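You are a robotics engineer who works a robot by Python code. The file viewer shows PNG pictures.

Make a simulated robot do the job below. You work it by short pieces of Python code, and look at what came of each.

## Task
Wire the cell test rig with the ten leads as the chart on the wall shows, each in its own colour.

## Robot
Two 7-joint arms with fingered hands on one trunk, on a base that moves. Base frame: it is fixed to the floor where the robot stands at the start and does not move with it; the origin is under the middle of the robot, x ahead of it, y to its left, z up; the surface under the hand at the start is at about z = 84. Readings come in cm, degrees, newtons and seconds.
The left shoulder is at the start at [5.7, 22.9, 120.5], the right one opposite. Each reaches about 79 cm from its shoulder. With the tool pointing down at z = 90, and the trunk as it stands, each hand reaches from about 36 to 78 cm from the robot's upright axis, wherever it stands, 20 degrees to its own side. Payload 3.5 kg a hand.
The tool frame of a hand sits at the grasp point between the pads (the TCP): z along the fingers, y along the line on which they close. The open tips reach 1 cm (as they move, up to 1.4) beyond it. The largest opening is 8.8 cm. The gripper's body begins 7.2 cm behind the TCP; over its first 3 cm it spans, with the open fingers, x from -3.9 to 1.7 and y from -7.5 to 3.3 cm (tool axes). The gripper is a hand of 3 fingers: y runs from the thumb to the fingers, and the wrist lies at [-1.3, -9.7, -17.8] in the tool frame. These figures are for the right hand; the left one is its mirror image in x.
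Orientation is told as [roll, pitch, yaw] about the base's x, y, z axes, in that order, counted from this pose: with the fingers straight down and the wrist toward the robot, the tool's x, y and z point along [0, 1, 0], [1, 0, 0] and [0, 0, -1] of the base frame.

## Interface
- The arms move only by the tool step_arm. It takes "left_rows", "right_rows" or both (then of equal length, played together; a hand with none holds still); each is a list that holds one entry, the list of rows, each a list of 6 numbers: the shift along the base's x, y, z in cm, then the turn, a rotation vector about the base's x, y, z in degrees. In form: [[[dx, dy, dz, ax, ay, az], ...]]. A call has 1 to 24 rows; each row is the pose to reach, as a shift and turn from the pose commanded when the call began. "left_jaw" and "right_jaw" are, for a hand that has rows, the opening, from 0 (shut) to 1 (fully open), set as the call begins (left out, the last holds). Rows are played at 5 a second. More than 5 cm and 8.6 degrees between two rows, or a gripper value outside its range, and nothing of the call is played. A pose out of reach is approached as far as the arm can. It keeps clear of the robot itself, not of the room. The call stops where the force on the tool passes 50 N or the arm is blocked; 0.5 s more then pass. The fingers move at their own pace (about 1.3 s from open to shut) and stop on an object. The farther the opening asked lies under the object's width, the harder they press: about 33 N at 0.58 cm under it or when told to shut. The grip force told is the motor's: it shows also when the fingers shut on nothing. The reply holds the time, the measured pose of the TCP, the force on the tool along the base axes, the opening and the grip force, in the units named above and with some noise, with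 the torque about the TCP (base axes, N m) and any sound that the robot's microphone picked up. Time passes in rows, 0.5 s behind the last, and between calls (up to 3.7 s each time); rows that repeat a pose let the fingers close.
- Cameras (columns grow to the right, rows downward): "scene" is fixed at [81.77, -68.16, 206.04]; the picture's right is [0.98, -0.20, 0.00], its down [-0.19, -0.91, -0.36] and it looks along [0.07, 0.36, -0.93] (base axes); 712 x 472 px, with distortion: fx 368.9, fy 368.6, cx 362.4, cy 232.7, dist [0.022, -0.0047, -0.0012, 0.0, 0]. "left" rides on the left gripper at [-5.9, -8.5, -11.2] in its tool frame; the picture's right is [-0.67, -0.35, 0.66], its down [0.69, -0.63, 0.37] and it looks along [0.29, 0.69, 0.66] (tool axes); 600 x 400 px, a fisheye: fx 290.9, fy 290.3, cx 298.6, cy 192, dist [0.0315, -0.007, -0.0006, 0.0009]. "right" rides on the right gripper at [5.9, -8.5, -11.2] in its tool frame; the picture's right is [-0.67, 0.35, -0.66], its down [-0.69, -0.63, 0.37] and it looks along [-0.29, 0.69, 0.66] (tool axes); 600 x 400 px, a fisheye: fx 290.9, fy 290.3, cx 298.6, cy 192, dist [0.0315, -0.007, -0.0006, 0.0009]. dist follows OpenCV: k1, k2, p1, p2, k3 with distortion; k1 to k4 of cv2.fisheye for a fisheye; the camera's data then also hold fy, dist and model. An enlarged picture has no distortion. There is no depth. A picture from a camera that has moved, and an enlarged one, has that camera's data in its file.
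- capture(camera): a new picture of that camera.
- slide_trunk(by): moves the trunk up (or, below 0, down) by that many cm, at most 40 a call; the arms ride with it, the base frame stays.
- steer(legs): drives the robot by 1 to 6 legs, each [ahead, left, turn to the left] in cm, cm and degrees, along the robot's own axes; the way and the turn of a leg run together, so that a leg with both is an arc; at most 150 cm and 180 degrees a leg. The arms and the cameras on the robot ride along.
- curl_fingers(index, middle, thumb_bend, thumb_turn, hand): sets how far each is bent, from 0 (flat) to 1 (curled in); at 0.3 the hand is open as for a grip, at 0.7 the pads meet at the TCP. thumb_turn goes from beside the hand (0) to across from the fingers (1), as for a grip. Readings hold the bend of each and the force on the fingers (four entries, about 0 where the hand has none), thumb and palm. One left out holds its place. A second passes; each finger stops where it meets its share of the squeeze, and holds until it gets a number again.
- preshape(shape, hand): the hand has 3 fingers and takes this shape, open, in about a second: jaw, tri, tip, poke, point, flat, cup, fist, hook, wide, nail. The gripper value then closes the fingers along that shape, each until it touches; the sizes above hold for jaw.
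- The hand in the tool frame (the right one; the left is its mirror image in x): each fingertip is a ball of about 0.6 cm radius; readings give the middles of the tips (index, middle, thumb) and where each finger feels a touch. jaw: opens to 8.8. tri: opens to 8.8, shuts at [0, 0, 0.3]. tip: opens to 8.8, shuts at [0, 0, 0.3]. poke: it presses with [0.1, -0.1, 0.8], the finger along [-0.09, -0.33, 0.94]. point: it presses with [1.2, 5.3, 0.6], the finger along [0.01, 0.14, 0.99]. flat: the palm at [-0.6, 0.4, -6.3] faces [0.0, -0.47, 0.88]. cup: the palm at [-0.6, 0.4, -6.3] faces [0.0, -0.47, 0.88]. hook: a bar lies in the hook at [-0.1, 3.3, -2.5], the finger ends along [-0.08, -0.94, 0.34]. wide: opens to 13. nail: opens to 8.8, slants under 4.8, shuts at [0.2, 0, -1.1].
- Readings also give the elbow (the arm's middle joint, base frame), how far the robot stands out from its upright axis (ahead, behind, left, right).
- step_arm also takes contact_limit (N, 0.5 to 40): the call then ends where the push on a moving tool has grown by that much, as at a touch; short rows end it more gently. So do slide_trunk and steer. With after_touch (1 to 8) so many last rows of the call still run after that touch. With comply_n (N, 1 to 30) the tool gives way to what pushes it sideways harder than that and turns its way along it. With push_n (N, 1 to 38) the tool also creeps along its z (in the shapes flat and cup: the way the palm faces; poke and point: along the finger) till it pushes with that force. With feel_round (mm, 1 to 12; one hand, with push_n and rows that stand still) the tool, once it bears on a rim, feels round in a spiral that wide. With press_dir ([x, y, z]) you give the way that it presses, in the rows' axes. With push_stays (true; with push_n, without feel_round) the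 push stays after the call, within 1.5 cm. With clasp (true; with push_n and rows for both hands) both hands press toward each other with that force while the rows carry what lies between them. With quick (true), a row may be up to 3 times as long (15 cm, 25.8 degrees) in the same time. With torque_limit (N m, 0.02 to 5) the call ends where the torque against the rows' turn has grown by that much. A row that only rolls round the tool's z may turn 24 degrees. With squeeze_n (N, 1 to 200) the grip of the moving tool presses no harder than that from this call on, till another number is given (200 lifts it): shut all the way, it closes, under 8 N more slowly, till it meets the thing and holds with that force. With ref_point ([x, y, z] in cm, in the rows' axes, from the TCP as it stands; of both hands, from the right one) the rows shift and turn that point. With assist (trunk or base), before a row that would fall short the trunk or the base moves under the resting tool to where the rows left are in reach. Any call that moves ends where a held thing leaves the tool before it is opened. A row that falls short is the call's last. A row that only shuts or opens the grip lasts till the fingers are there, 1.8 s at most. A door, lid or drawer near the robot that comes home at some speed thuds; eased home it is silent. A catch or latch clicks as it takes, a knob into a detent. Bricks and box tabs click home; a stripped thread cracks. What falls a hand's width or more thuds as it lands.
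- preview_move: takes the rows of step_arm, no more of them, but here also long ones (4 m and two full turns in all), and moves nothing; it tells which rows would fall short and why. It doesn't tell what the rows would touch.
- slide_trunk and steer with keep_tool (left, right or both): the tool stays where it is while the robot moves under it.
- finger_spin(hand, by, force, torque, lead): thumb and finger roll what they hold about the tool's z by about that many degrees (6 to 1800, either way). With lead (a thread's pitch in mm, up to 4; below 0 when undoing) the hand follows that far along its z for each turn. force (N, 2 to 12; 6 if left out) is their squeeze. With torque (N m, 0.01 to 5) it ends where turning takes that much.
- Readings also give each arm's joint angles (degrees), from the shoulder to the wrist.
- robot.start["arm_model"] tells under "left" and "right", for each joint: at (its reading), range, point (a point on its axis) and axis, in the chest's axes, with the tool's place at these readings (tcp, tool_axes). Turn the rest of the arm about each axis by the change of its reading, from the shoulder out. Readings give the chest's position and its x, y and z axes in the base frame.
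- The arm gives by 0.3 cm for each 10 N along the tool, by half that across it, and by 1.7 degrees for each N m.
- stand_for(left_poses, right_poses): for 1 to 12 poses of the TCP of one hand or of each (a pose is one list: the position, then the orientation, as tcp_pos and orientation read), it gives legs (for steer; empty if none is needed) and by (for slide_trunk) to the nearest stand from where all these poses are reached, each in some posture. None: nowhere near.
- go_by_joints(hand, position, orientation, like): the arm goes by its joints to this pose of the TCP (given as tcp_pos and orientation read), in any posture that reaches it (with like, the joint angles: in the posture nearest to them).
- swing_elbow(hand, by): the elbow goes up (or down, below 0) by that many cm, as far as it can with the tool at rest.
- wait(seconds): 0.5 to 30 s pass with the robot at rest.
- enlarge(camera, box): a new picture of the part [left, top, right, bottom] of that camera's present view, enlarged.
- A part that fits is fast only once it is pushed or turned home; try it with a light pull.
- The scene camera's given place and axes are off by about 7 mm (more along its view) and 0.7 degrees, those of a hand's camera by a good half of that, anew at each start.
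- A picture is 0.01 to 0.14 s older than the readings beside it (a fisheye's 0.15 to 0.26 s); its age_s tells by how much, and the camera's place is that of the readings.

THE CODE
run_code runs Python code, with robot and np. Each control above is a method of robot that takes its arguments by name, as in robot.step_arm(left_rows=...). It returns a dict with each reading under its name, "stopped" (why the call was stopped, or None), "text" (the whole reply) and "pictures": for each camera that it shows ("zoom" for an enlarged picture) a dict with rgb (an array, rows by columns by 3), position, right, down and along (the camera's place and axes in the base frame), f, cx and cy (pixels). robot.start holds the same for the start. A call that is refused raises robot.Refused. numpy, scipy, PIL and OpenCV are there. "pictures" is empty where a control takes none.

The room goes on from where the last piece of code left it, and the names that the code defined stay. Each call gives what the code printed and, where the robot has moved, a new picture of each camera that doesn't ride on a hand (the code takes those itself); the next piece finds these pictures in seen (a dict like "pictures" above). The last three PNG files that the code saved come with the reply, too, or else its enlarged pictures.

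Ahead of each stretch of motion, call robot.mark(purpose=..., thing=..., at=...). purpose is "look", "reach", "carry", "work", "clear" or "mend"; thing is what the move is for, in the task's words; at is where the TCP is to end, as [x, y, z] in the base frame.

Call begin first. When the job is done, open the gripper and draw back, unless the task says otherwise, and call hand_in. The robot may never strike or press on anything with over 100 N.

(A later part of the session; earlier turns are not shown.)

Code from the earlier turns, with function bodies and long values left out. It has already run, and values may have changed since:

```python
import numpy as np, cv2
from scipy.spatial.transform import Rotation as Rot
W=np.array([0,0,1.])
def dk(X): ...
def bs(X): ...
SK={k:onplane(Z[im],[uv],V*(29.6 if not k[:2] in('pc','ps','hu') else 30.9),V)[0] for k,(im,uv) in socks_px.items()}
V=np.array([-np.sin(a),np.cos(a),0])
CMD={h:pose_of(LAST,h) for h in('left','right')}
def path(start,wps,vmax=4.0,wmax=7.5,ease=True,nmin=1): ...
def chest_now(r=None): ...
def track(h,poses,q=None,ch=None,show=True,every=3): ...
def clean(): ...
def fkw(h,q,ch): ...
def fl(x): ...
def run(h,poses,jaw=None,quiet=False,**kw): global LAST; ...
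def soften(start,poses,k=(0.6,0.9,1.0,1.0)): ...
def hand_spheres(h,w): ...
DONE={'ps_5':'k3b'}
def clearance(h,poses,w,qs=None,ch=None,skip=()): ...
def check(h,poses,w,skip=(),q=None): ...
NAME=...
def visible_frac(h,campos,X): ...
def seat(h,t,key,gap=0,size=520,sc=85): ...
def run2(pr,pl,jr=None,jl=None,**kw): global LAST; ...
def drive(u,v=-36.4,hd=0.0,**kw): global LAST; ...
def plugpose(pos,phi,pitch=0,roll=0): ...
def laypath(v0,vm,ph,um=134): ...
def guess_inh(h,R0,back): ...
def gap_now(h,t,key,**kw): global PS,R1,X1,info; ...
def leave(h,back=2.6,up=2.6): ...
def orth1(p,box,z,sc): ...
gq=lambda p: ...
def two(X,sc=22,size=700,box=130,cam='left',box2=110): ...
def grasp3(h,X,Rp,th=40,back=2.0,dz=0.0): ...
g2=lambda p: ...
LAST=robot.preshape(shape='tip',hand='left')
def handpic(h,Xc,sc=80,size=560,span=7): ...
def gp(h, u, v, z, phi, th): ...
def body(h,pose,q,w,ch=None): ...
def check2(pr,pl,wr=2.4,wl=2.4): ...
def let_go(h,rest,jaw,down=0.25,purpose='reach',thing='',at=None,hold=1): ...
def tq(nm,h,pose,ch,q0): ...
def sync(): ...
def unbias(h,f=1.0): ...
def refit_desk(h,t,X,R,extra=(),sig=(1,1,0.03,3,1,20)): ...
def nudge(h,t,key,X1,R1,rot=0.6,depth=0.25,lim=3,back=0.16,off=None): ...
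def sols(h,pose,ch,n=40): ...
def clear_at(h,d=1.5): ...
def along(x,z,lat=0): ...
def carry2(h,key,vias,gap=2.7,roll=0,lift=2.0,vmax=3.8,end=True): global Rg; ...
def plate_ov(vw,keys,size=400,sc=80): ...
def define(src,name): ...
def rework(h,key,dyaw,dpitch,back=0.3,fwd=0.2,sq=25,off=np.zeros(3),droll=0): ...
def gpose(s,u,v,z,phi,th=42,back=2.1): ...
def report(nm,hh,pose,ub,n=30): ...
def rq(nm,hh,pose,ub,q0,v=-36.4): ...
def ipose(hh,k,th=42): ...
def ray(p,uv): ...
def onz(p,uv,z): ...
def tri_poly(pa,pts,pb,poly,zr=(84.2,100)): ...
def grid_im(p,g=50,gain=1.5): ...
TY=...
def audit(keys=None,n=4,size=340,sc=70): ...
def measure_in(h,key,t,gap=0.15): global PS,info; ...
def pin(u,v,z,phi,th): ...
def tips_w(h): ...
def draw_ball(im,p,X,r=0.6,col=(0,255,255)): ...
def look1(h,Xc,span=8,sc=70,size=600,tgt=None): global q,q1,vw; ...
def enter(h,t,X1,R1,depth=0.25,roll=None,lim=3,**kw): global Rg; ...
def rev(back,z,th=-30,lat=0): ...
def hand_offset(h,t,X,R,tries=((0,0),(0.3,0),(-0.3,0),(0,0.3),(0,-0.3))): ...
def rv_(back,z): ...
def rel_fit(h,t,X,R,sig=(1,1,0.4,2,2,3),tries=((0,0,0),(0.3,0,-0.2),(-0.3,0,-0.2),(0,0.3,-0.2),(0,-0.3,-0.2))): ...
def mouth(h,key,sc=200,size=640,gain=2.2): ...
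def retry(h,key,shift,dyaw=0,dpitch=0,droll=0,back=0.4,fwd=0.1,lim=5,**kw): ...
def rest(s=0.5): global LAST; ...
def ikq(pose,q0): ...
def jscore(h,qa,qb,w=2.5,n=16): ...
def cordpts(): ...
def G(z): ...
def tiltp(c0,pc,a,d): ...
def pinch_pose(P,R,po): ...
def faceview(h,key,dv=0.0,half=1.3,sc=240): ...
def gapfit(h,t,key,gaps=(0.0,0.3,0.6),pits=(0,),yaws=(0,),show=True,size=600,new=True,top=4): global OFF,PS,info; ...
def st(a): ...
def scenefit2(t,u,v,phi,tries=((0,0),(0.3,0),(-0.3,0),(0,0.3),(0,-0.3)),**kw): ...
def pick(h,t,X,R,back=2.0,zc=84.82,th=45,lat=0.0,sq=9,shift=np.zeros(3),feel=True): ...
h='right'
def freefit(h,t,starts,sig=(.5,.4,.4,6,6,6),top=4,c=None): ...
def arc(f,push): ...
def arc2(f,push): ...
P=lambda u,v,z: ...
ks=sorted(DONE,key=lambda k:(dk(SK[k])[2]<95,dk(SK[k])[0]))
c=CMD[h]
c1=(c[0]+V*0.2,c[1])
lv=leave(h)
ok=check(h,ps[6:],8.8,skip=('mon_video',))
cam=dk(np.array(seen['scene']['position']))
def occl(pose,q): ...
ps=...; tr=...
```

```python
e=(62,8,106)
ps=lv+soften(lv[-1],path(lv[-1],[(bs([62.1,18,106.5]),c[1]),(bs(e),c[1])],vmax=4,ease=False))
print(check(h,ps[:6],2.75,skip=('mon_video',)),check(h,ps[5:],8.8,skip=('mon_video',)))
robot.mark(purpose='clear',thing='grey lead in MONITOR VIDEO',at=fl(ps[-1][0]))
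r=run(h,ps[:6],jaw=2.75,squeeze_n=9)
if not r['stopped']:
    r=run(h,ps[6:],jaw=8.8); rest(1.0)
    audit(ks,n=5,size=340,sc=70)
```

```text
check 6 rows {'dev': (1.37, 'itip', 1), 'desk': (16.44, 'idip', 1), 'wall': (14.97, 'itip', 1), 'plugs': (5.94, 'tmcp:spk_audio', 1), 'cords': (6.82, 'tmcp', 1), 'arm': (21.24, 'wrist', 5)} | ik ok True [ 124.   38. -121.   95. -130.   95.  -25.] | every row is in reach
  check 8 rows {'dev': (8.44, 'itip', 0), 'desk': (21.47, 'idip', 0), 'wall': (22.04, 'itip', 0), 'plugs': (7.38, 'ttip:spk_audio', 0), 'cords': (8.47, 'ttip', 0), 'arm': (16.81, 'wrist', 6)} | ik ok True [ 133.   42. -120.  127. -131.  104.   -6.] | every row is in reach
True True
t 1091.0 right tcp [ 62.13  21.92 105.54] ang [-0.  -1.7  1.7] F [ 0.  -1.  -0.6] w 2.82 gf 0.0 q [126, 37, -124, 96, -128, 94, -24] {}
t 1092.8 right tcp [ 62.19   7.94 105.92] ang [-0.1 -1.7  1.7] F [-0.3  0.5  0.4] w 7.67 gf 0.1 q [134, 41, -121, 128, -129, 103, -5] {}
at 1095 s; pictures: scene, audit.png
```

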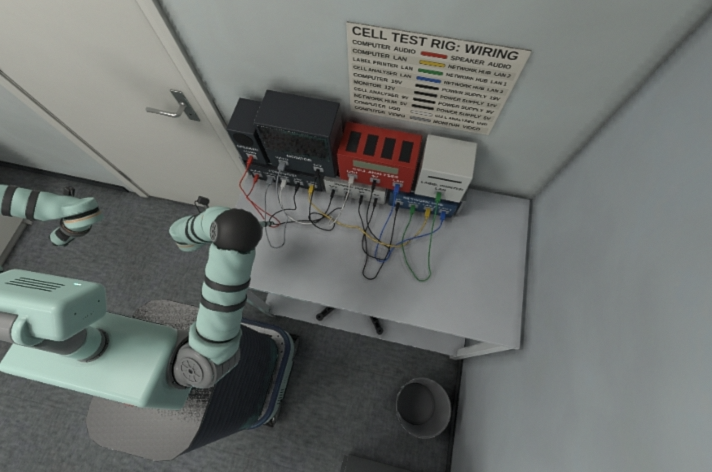

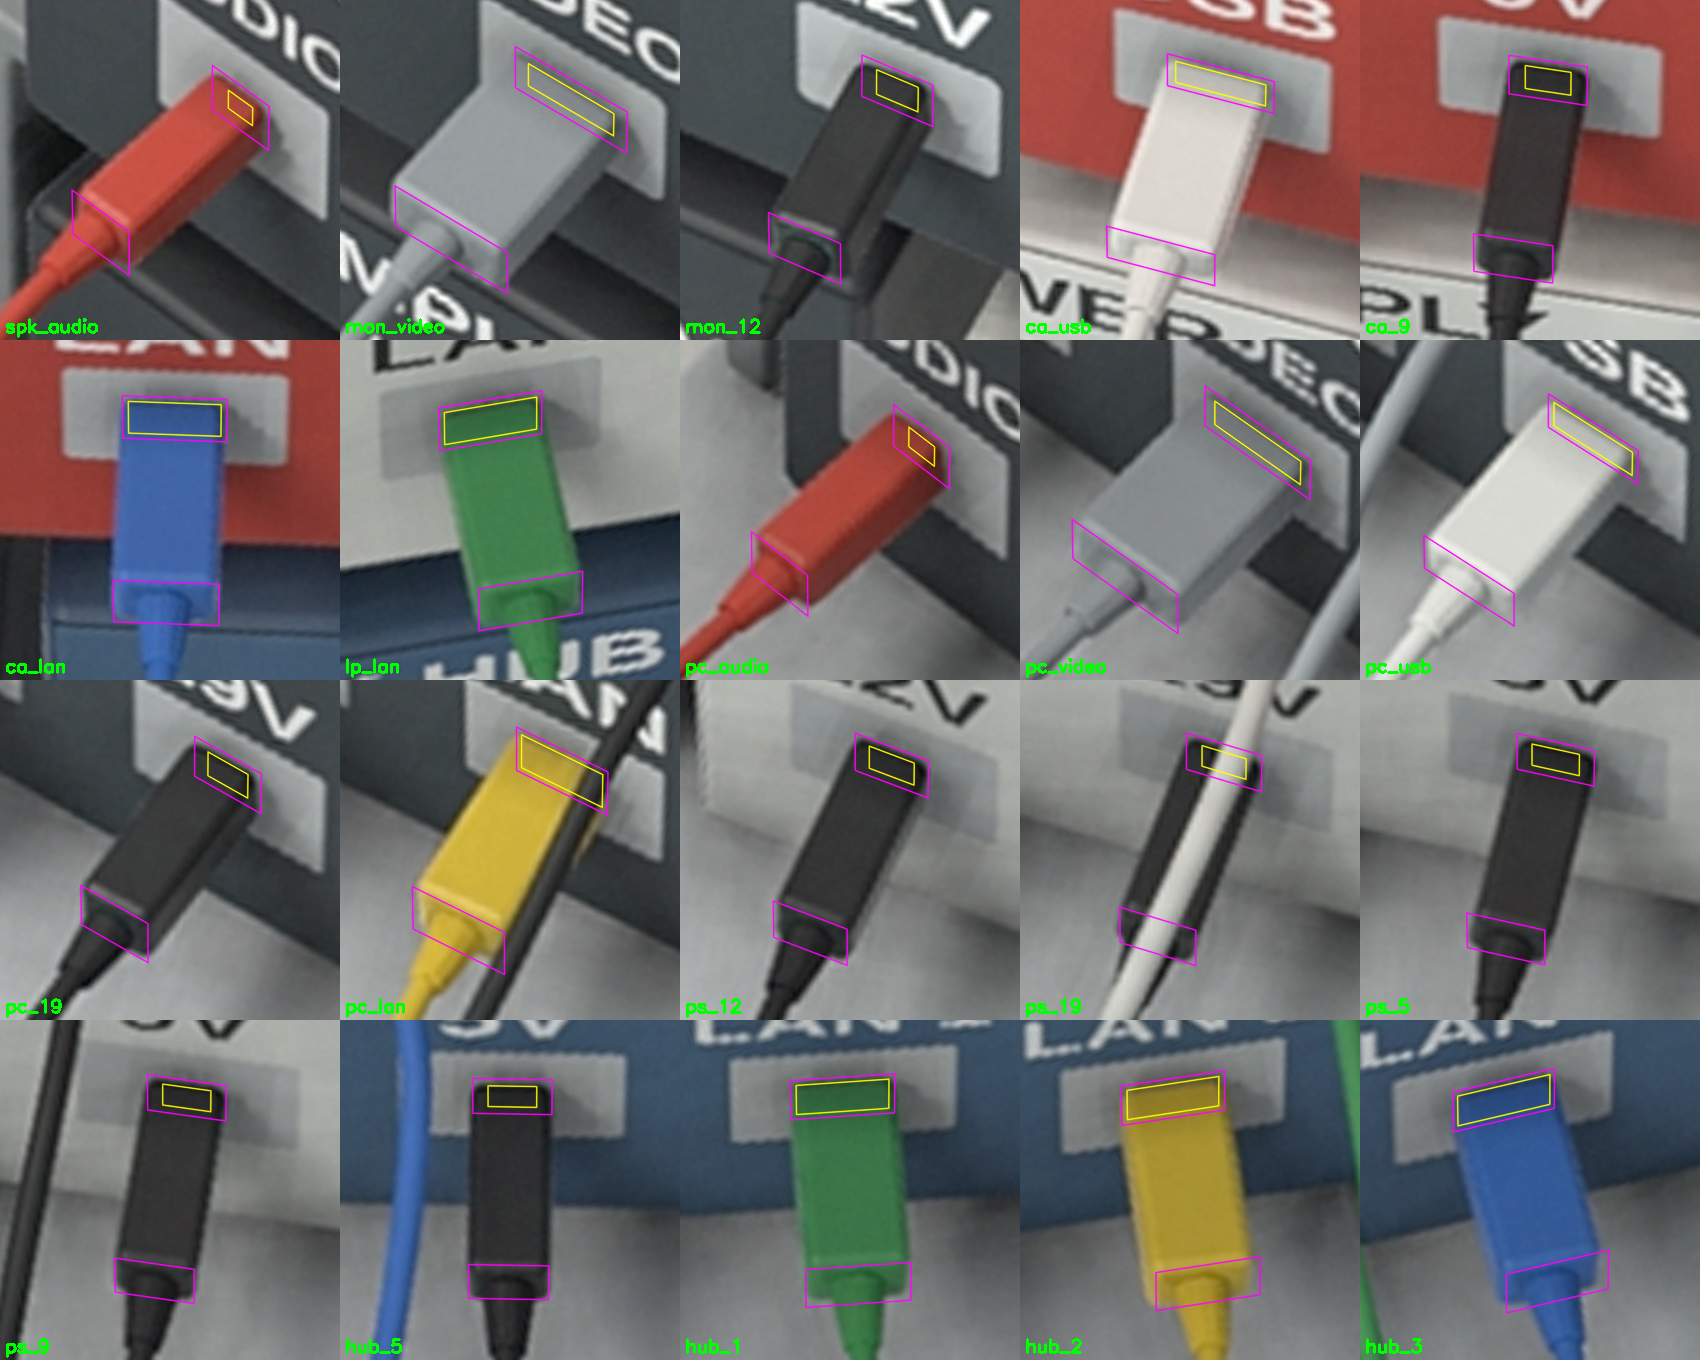

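```python
from PIL import Image
a=robot.enlarge(camera='scene',box=[335,15,540,140])['pictures']['zoom']['rgb']; Image.fromarray(a).resize((a.shape[1]*3//2,a.shape[0]*3//2),Image.LANCZOS).save('chart.png')
def big(box,name,k=2):
    a=robot.enlarge(camera='scene',box=box)['pictures']['zoom']['rgb']; Image.fromarray(a).resize((a.shape[1]*k,a.shape[0]*k),Image.LANCZOS).save(name)
big([228,140,388,250],'left.png'); big([330,160,480,290],'right.png'); clean()
```

```text
at 1098 s; pictures: chart.png, left.png, right.png
```

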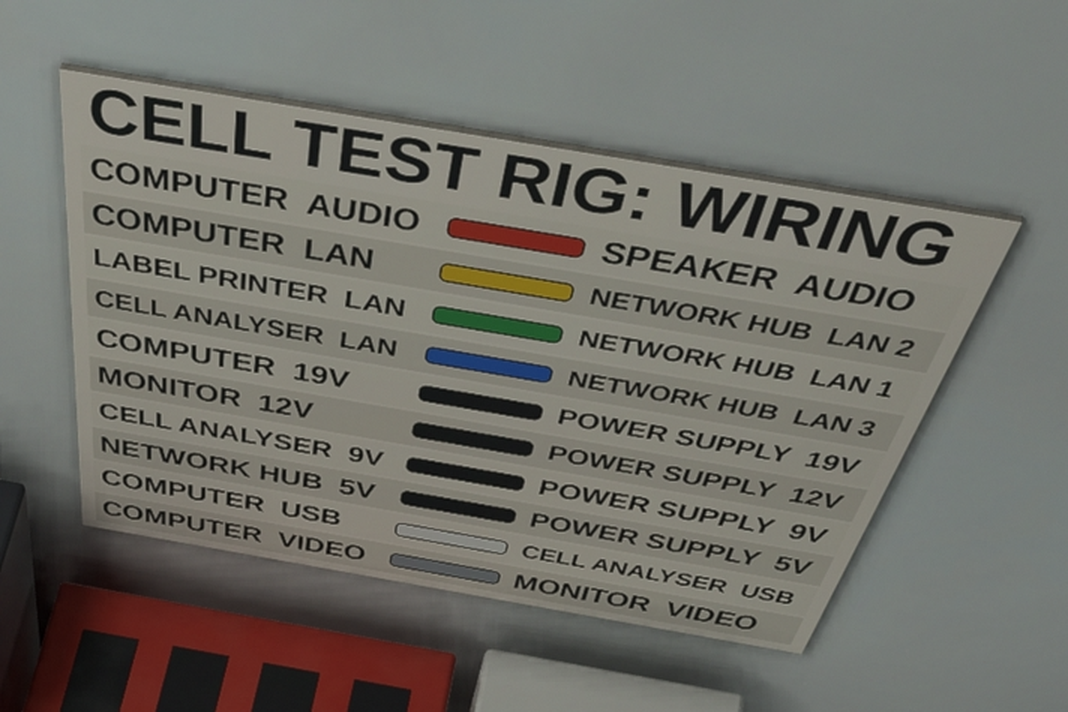

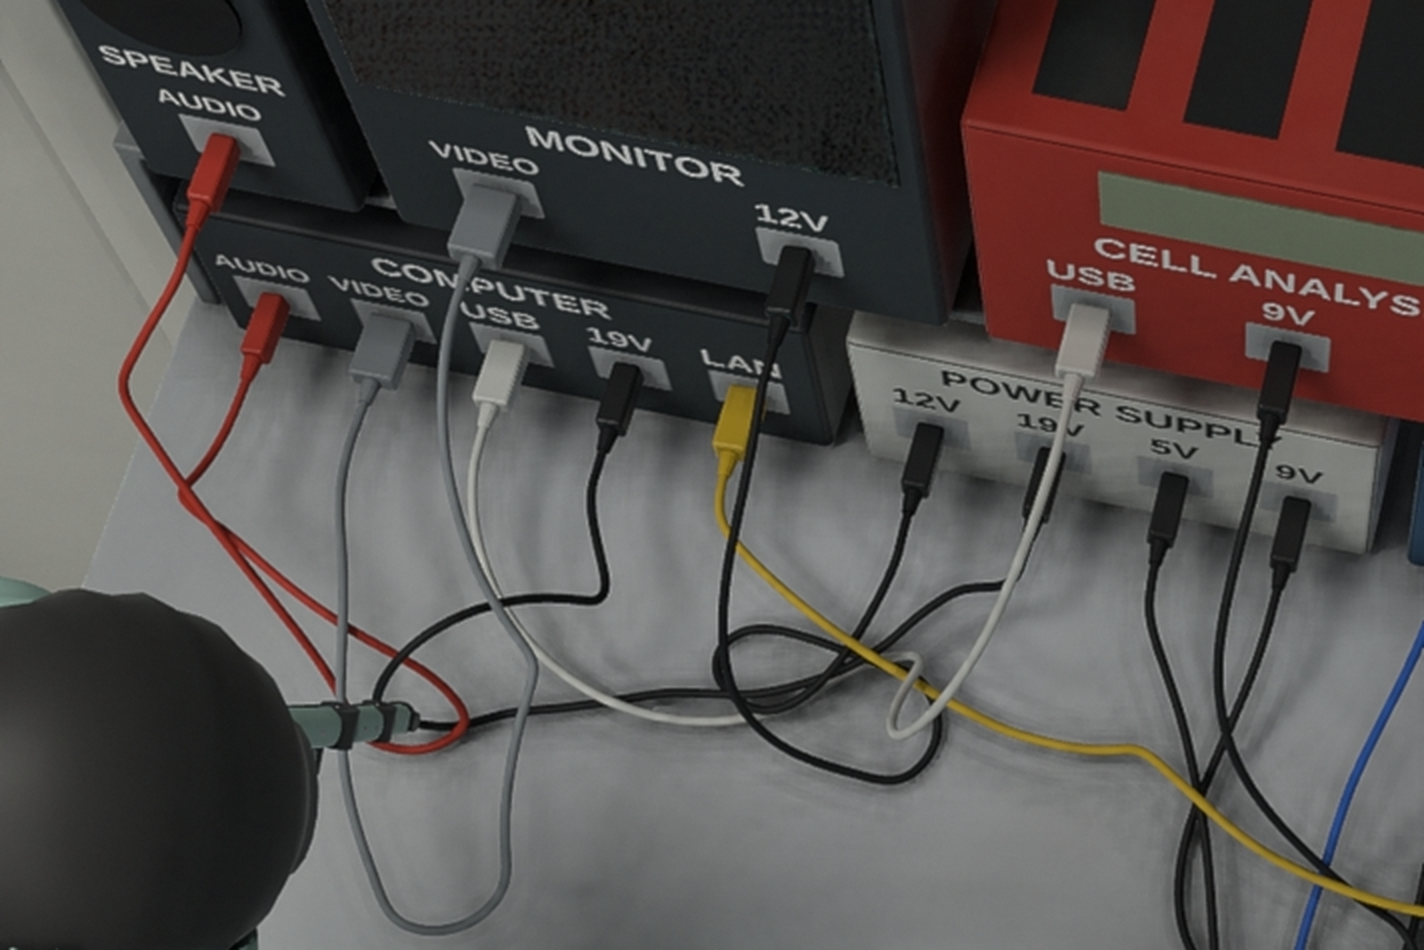

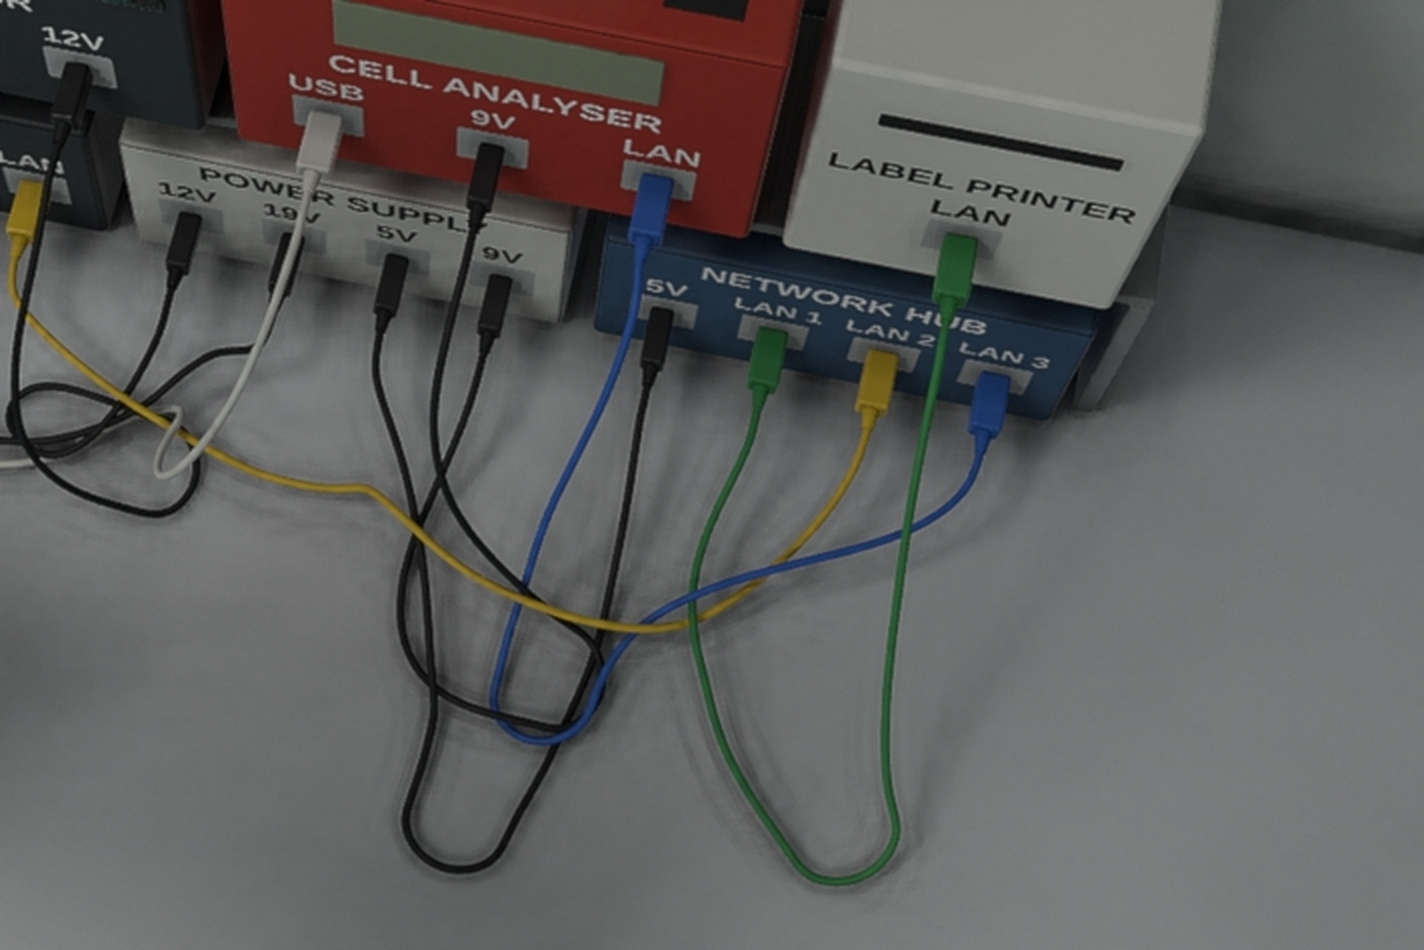

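```python
big([298,200,346,234],'left.png',k=2); big([362,196,410,250],'right.png',k=1)
p=robot.capture(camera='right')['pictures']['right']; Image.fromarray(p['rgb']).resize((1200,800),Image.LANCZOS).save('hand.png'); clean()
print(LAST['text'][:1500])
```

```text
clock: 1093.8
left_tcp_pos: [8.64, -13.21, 106.13]
left_orientation: [-25.0, 0.2, -150.6]
left_wrist_force: [0.3, -0.5, -0.4]
left_mean force: [0.0, 0.22, -0.12]
left_moment: [0.0, 0.04, 0.0]
left_gripper_width: 2.34
left_gripper_force: 0.0
left_shape: tip
left_bend: [0.58, 0.93, 0.59, 1.0]
left_finger forces: [0.1, 0.1, 0.0, 0.0, 0.0, 0.0]
left_fingertips: [[-0.04, 1.86, 0.22], [0.64, -0.26, -3.81], [-0.06, -1.9, 0.35]]
left_joint angles: [135.0, 73.7, -128.3, 140.4, -110.0, 121.7, 4.2]
left_elbow: [-2.53, -14.96, 137.96]
right_tcp_pos: [59.71, -19.09, 105.91]
right_orientation: [38.2, 1.7, -25.2]
right_wrist_force: [-0.4, -0.4, 0.5]
right_mean force: [0.06, 0.06, -0.28]
right_moment: [-0.01, -0.02, -0.01]
right_gripper_width: 7.67
right_gripper_force: 0.0
right_shape: tip
right_bend: [0.31, 0.93, 0.34, 0.98]
right_finger forces: [0.0, 0.1, 0.1, 0.0, 0.0, 0.1]
right_fingertips: [[0.0, 4.96, 0.19], [-0.81, -0.25, -3.93], [0.06, -4.94, 0.11]]
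right_joint angles: [134.5, 41.4, -121.4, 127.5, -129.3, 103.1, -5.1]
right_elbow: [62.98, -37.95, 139.76]
trunk travel left (down, up): [-25.8, 19.6]
robot x, y, heading: [26.17, -52.88, 65.0]
stands out: [45.8, 25.3, 49.9, 34.3]
chest position: [26.32, -52.42, 118.3]
chest axes: [[0.4214, 0.9007, -0.1055], [-0.9058, 0.4237, -0.0007], [0.0441, 0.0958, 0.9944]]
at 1101 s; pictures: left.png, right.png, hand.png
```

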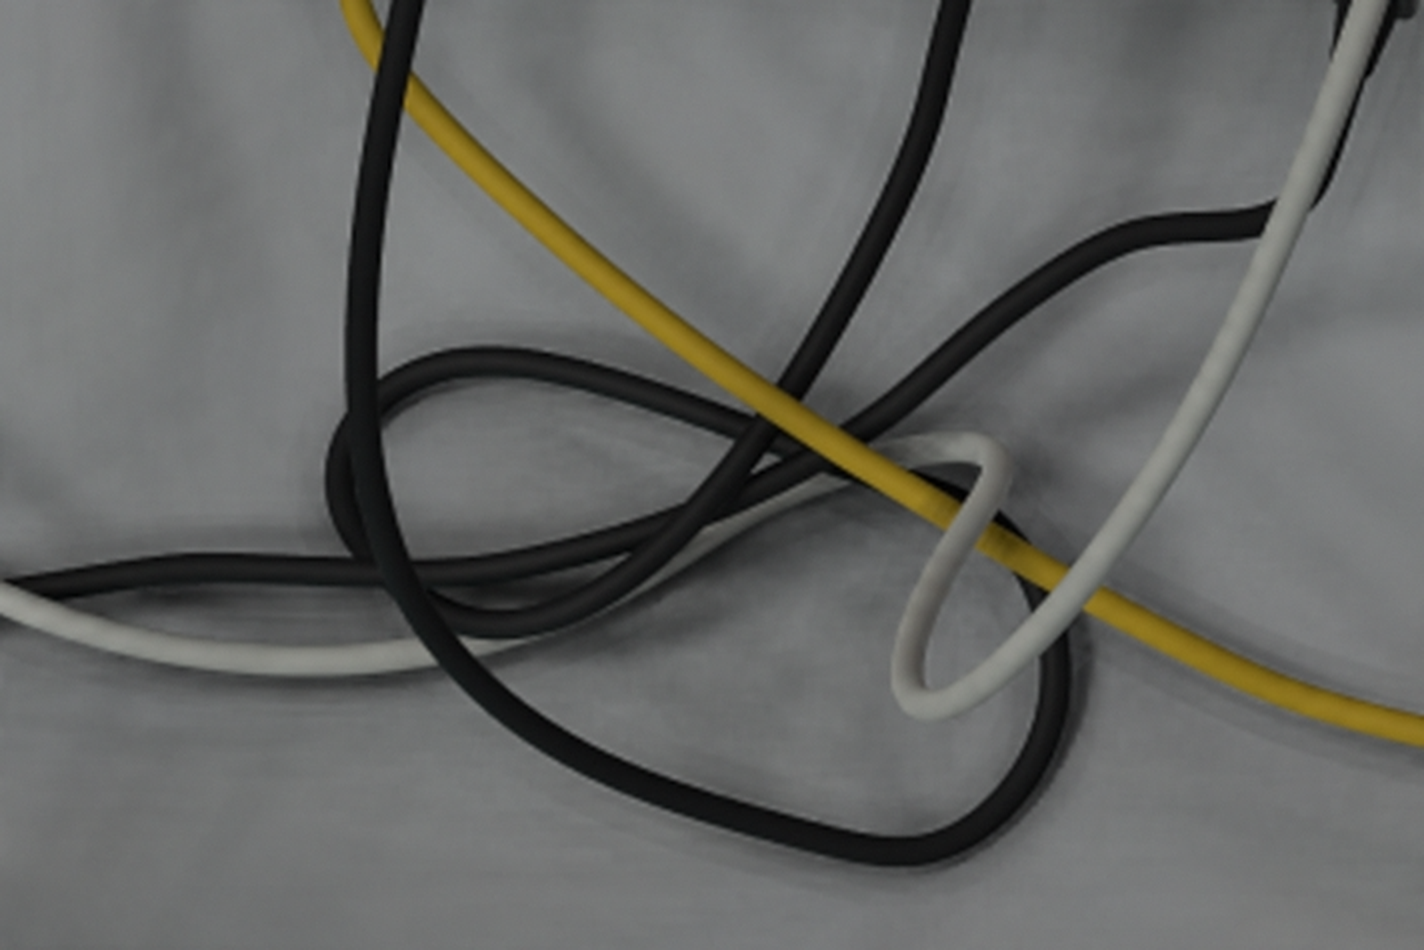

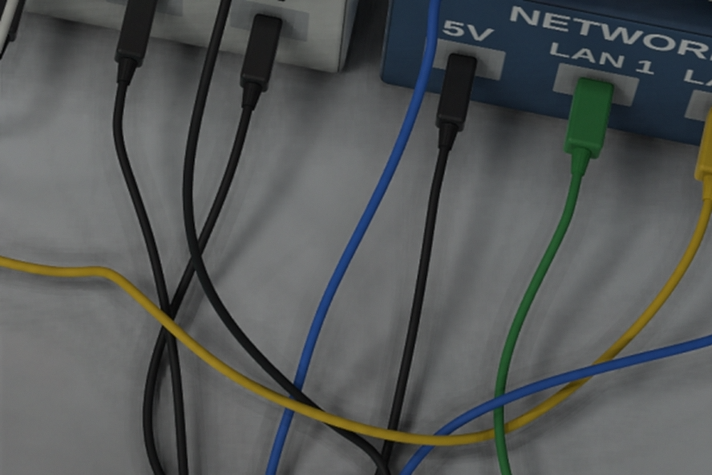

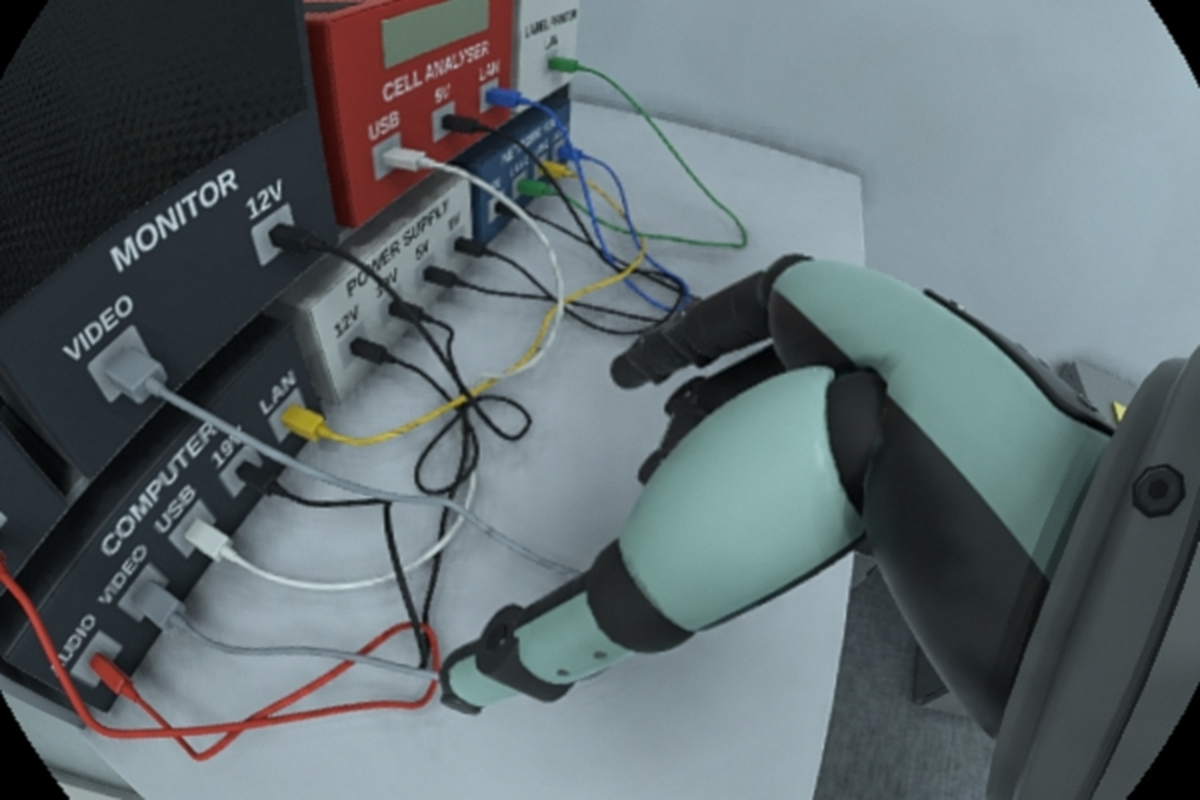

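```python
a=robot.start['pictures']['scene']['rgb']; b=robot.capture(camera='scene')['pictures']['scene']['rgb']
af=cv2.GaussianBlur(a,(0,0),1).astype(float); bf=cv2.GaussianBlur(b,(0,0),1).astype(float); bf*=np.median(af)/np.median(bf)
d=np.clip(np.abs(af-bf)*4,0,255).astype(np.uint8)
Image.fromarray(np.r_[np.c_[a.transpose(0,2,1),b.transpose(0,2,1)].transpose(0,2,1),np.c_[d.transpose(0,2,1),np.zeros_like(d).transpose(0,2,1)].transpose(0,2,1)]).save('cmp.png'); clean()
```

```text
at 1103 s; pictures: cmp.png
```

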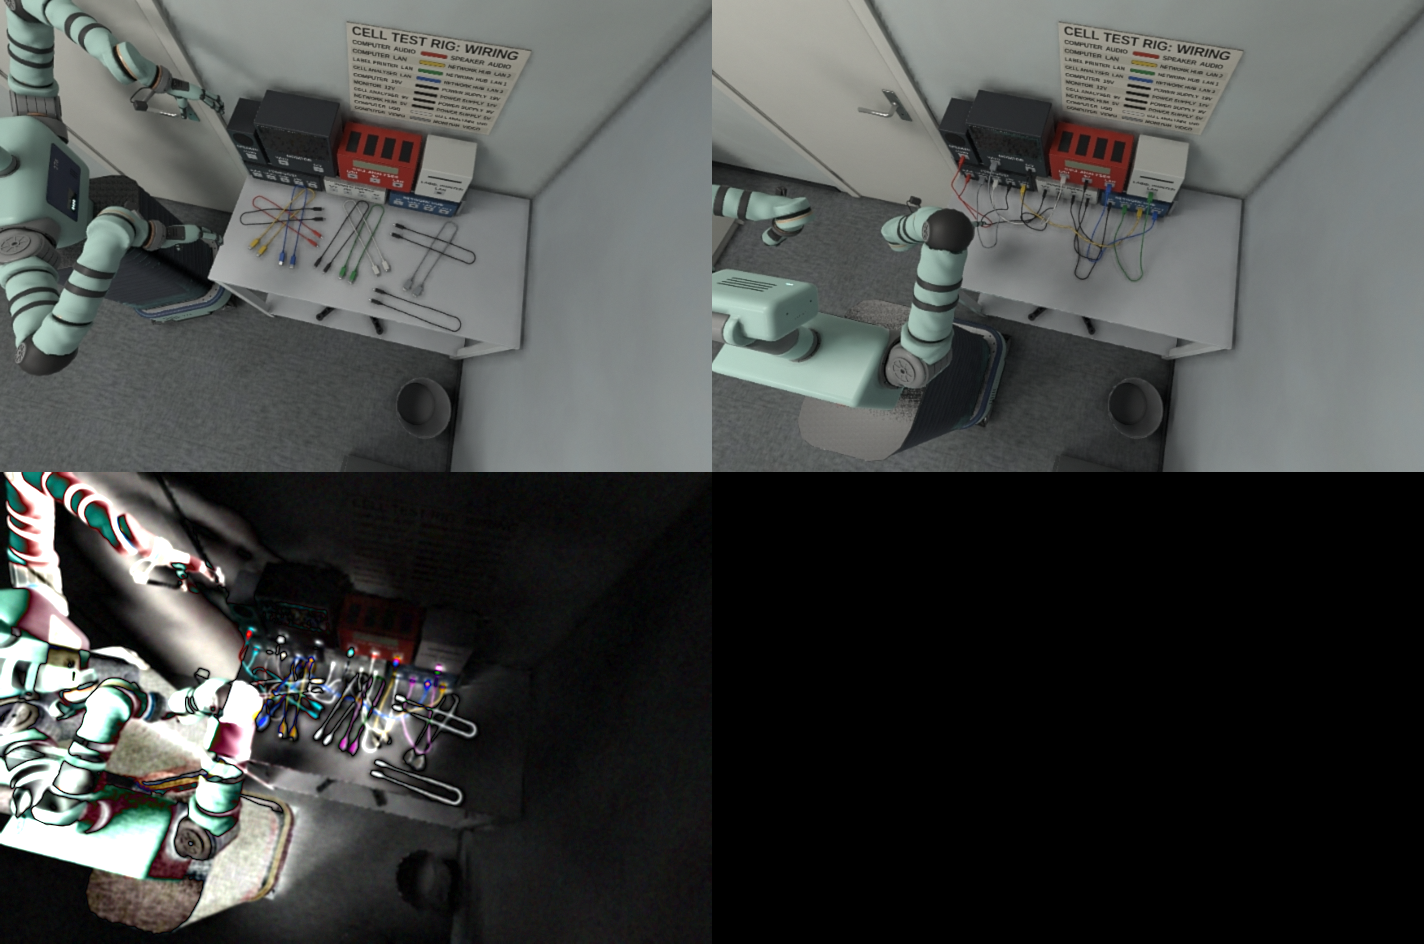

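Request:
hand_in()

```text
Handed in.
```

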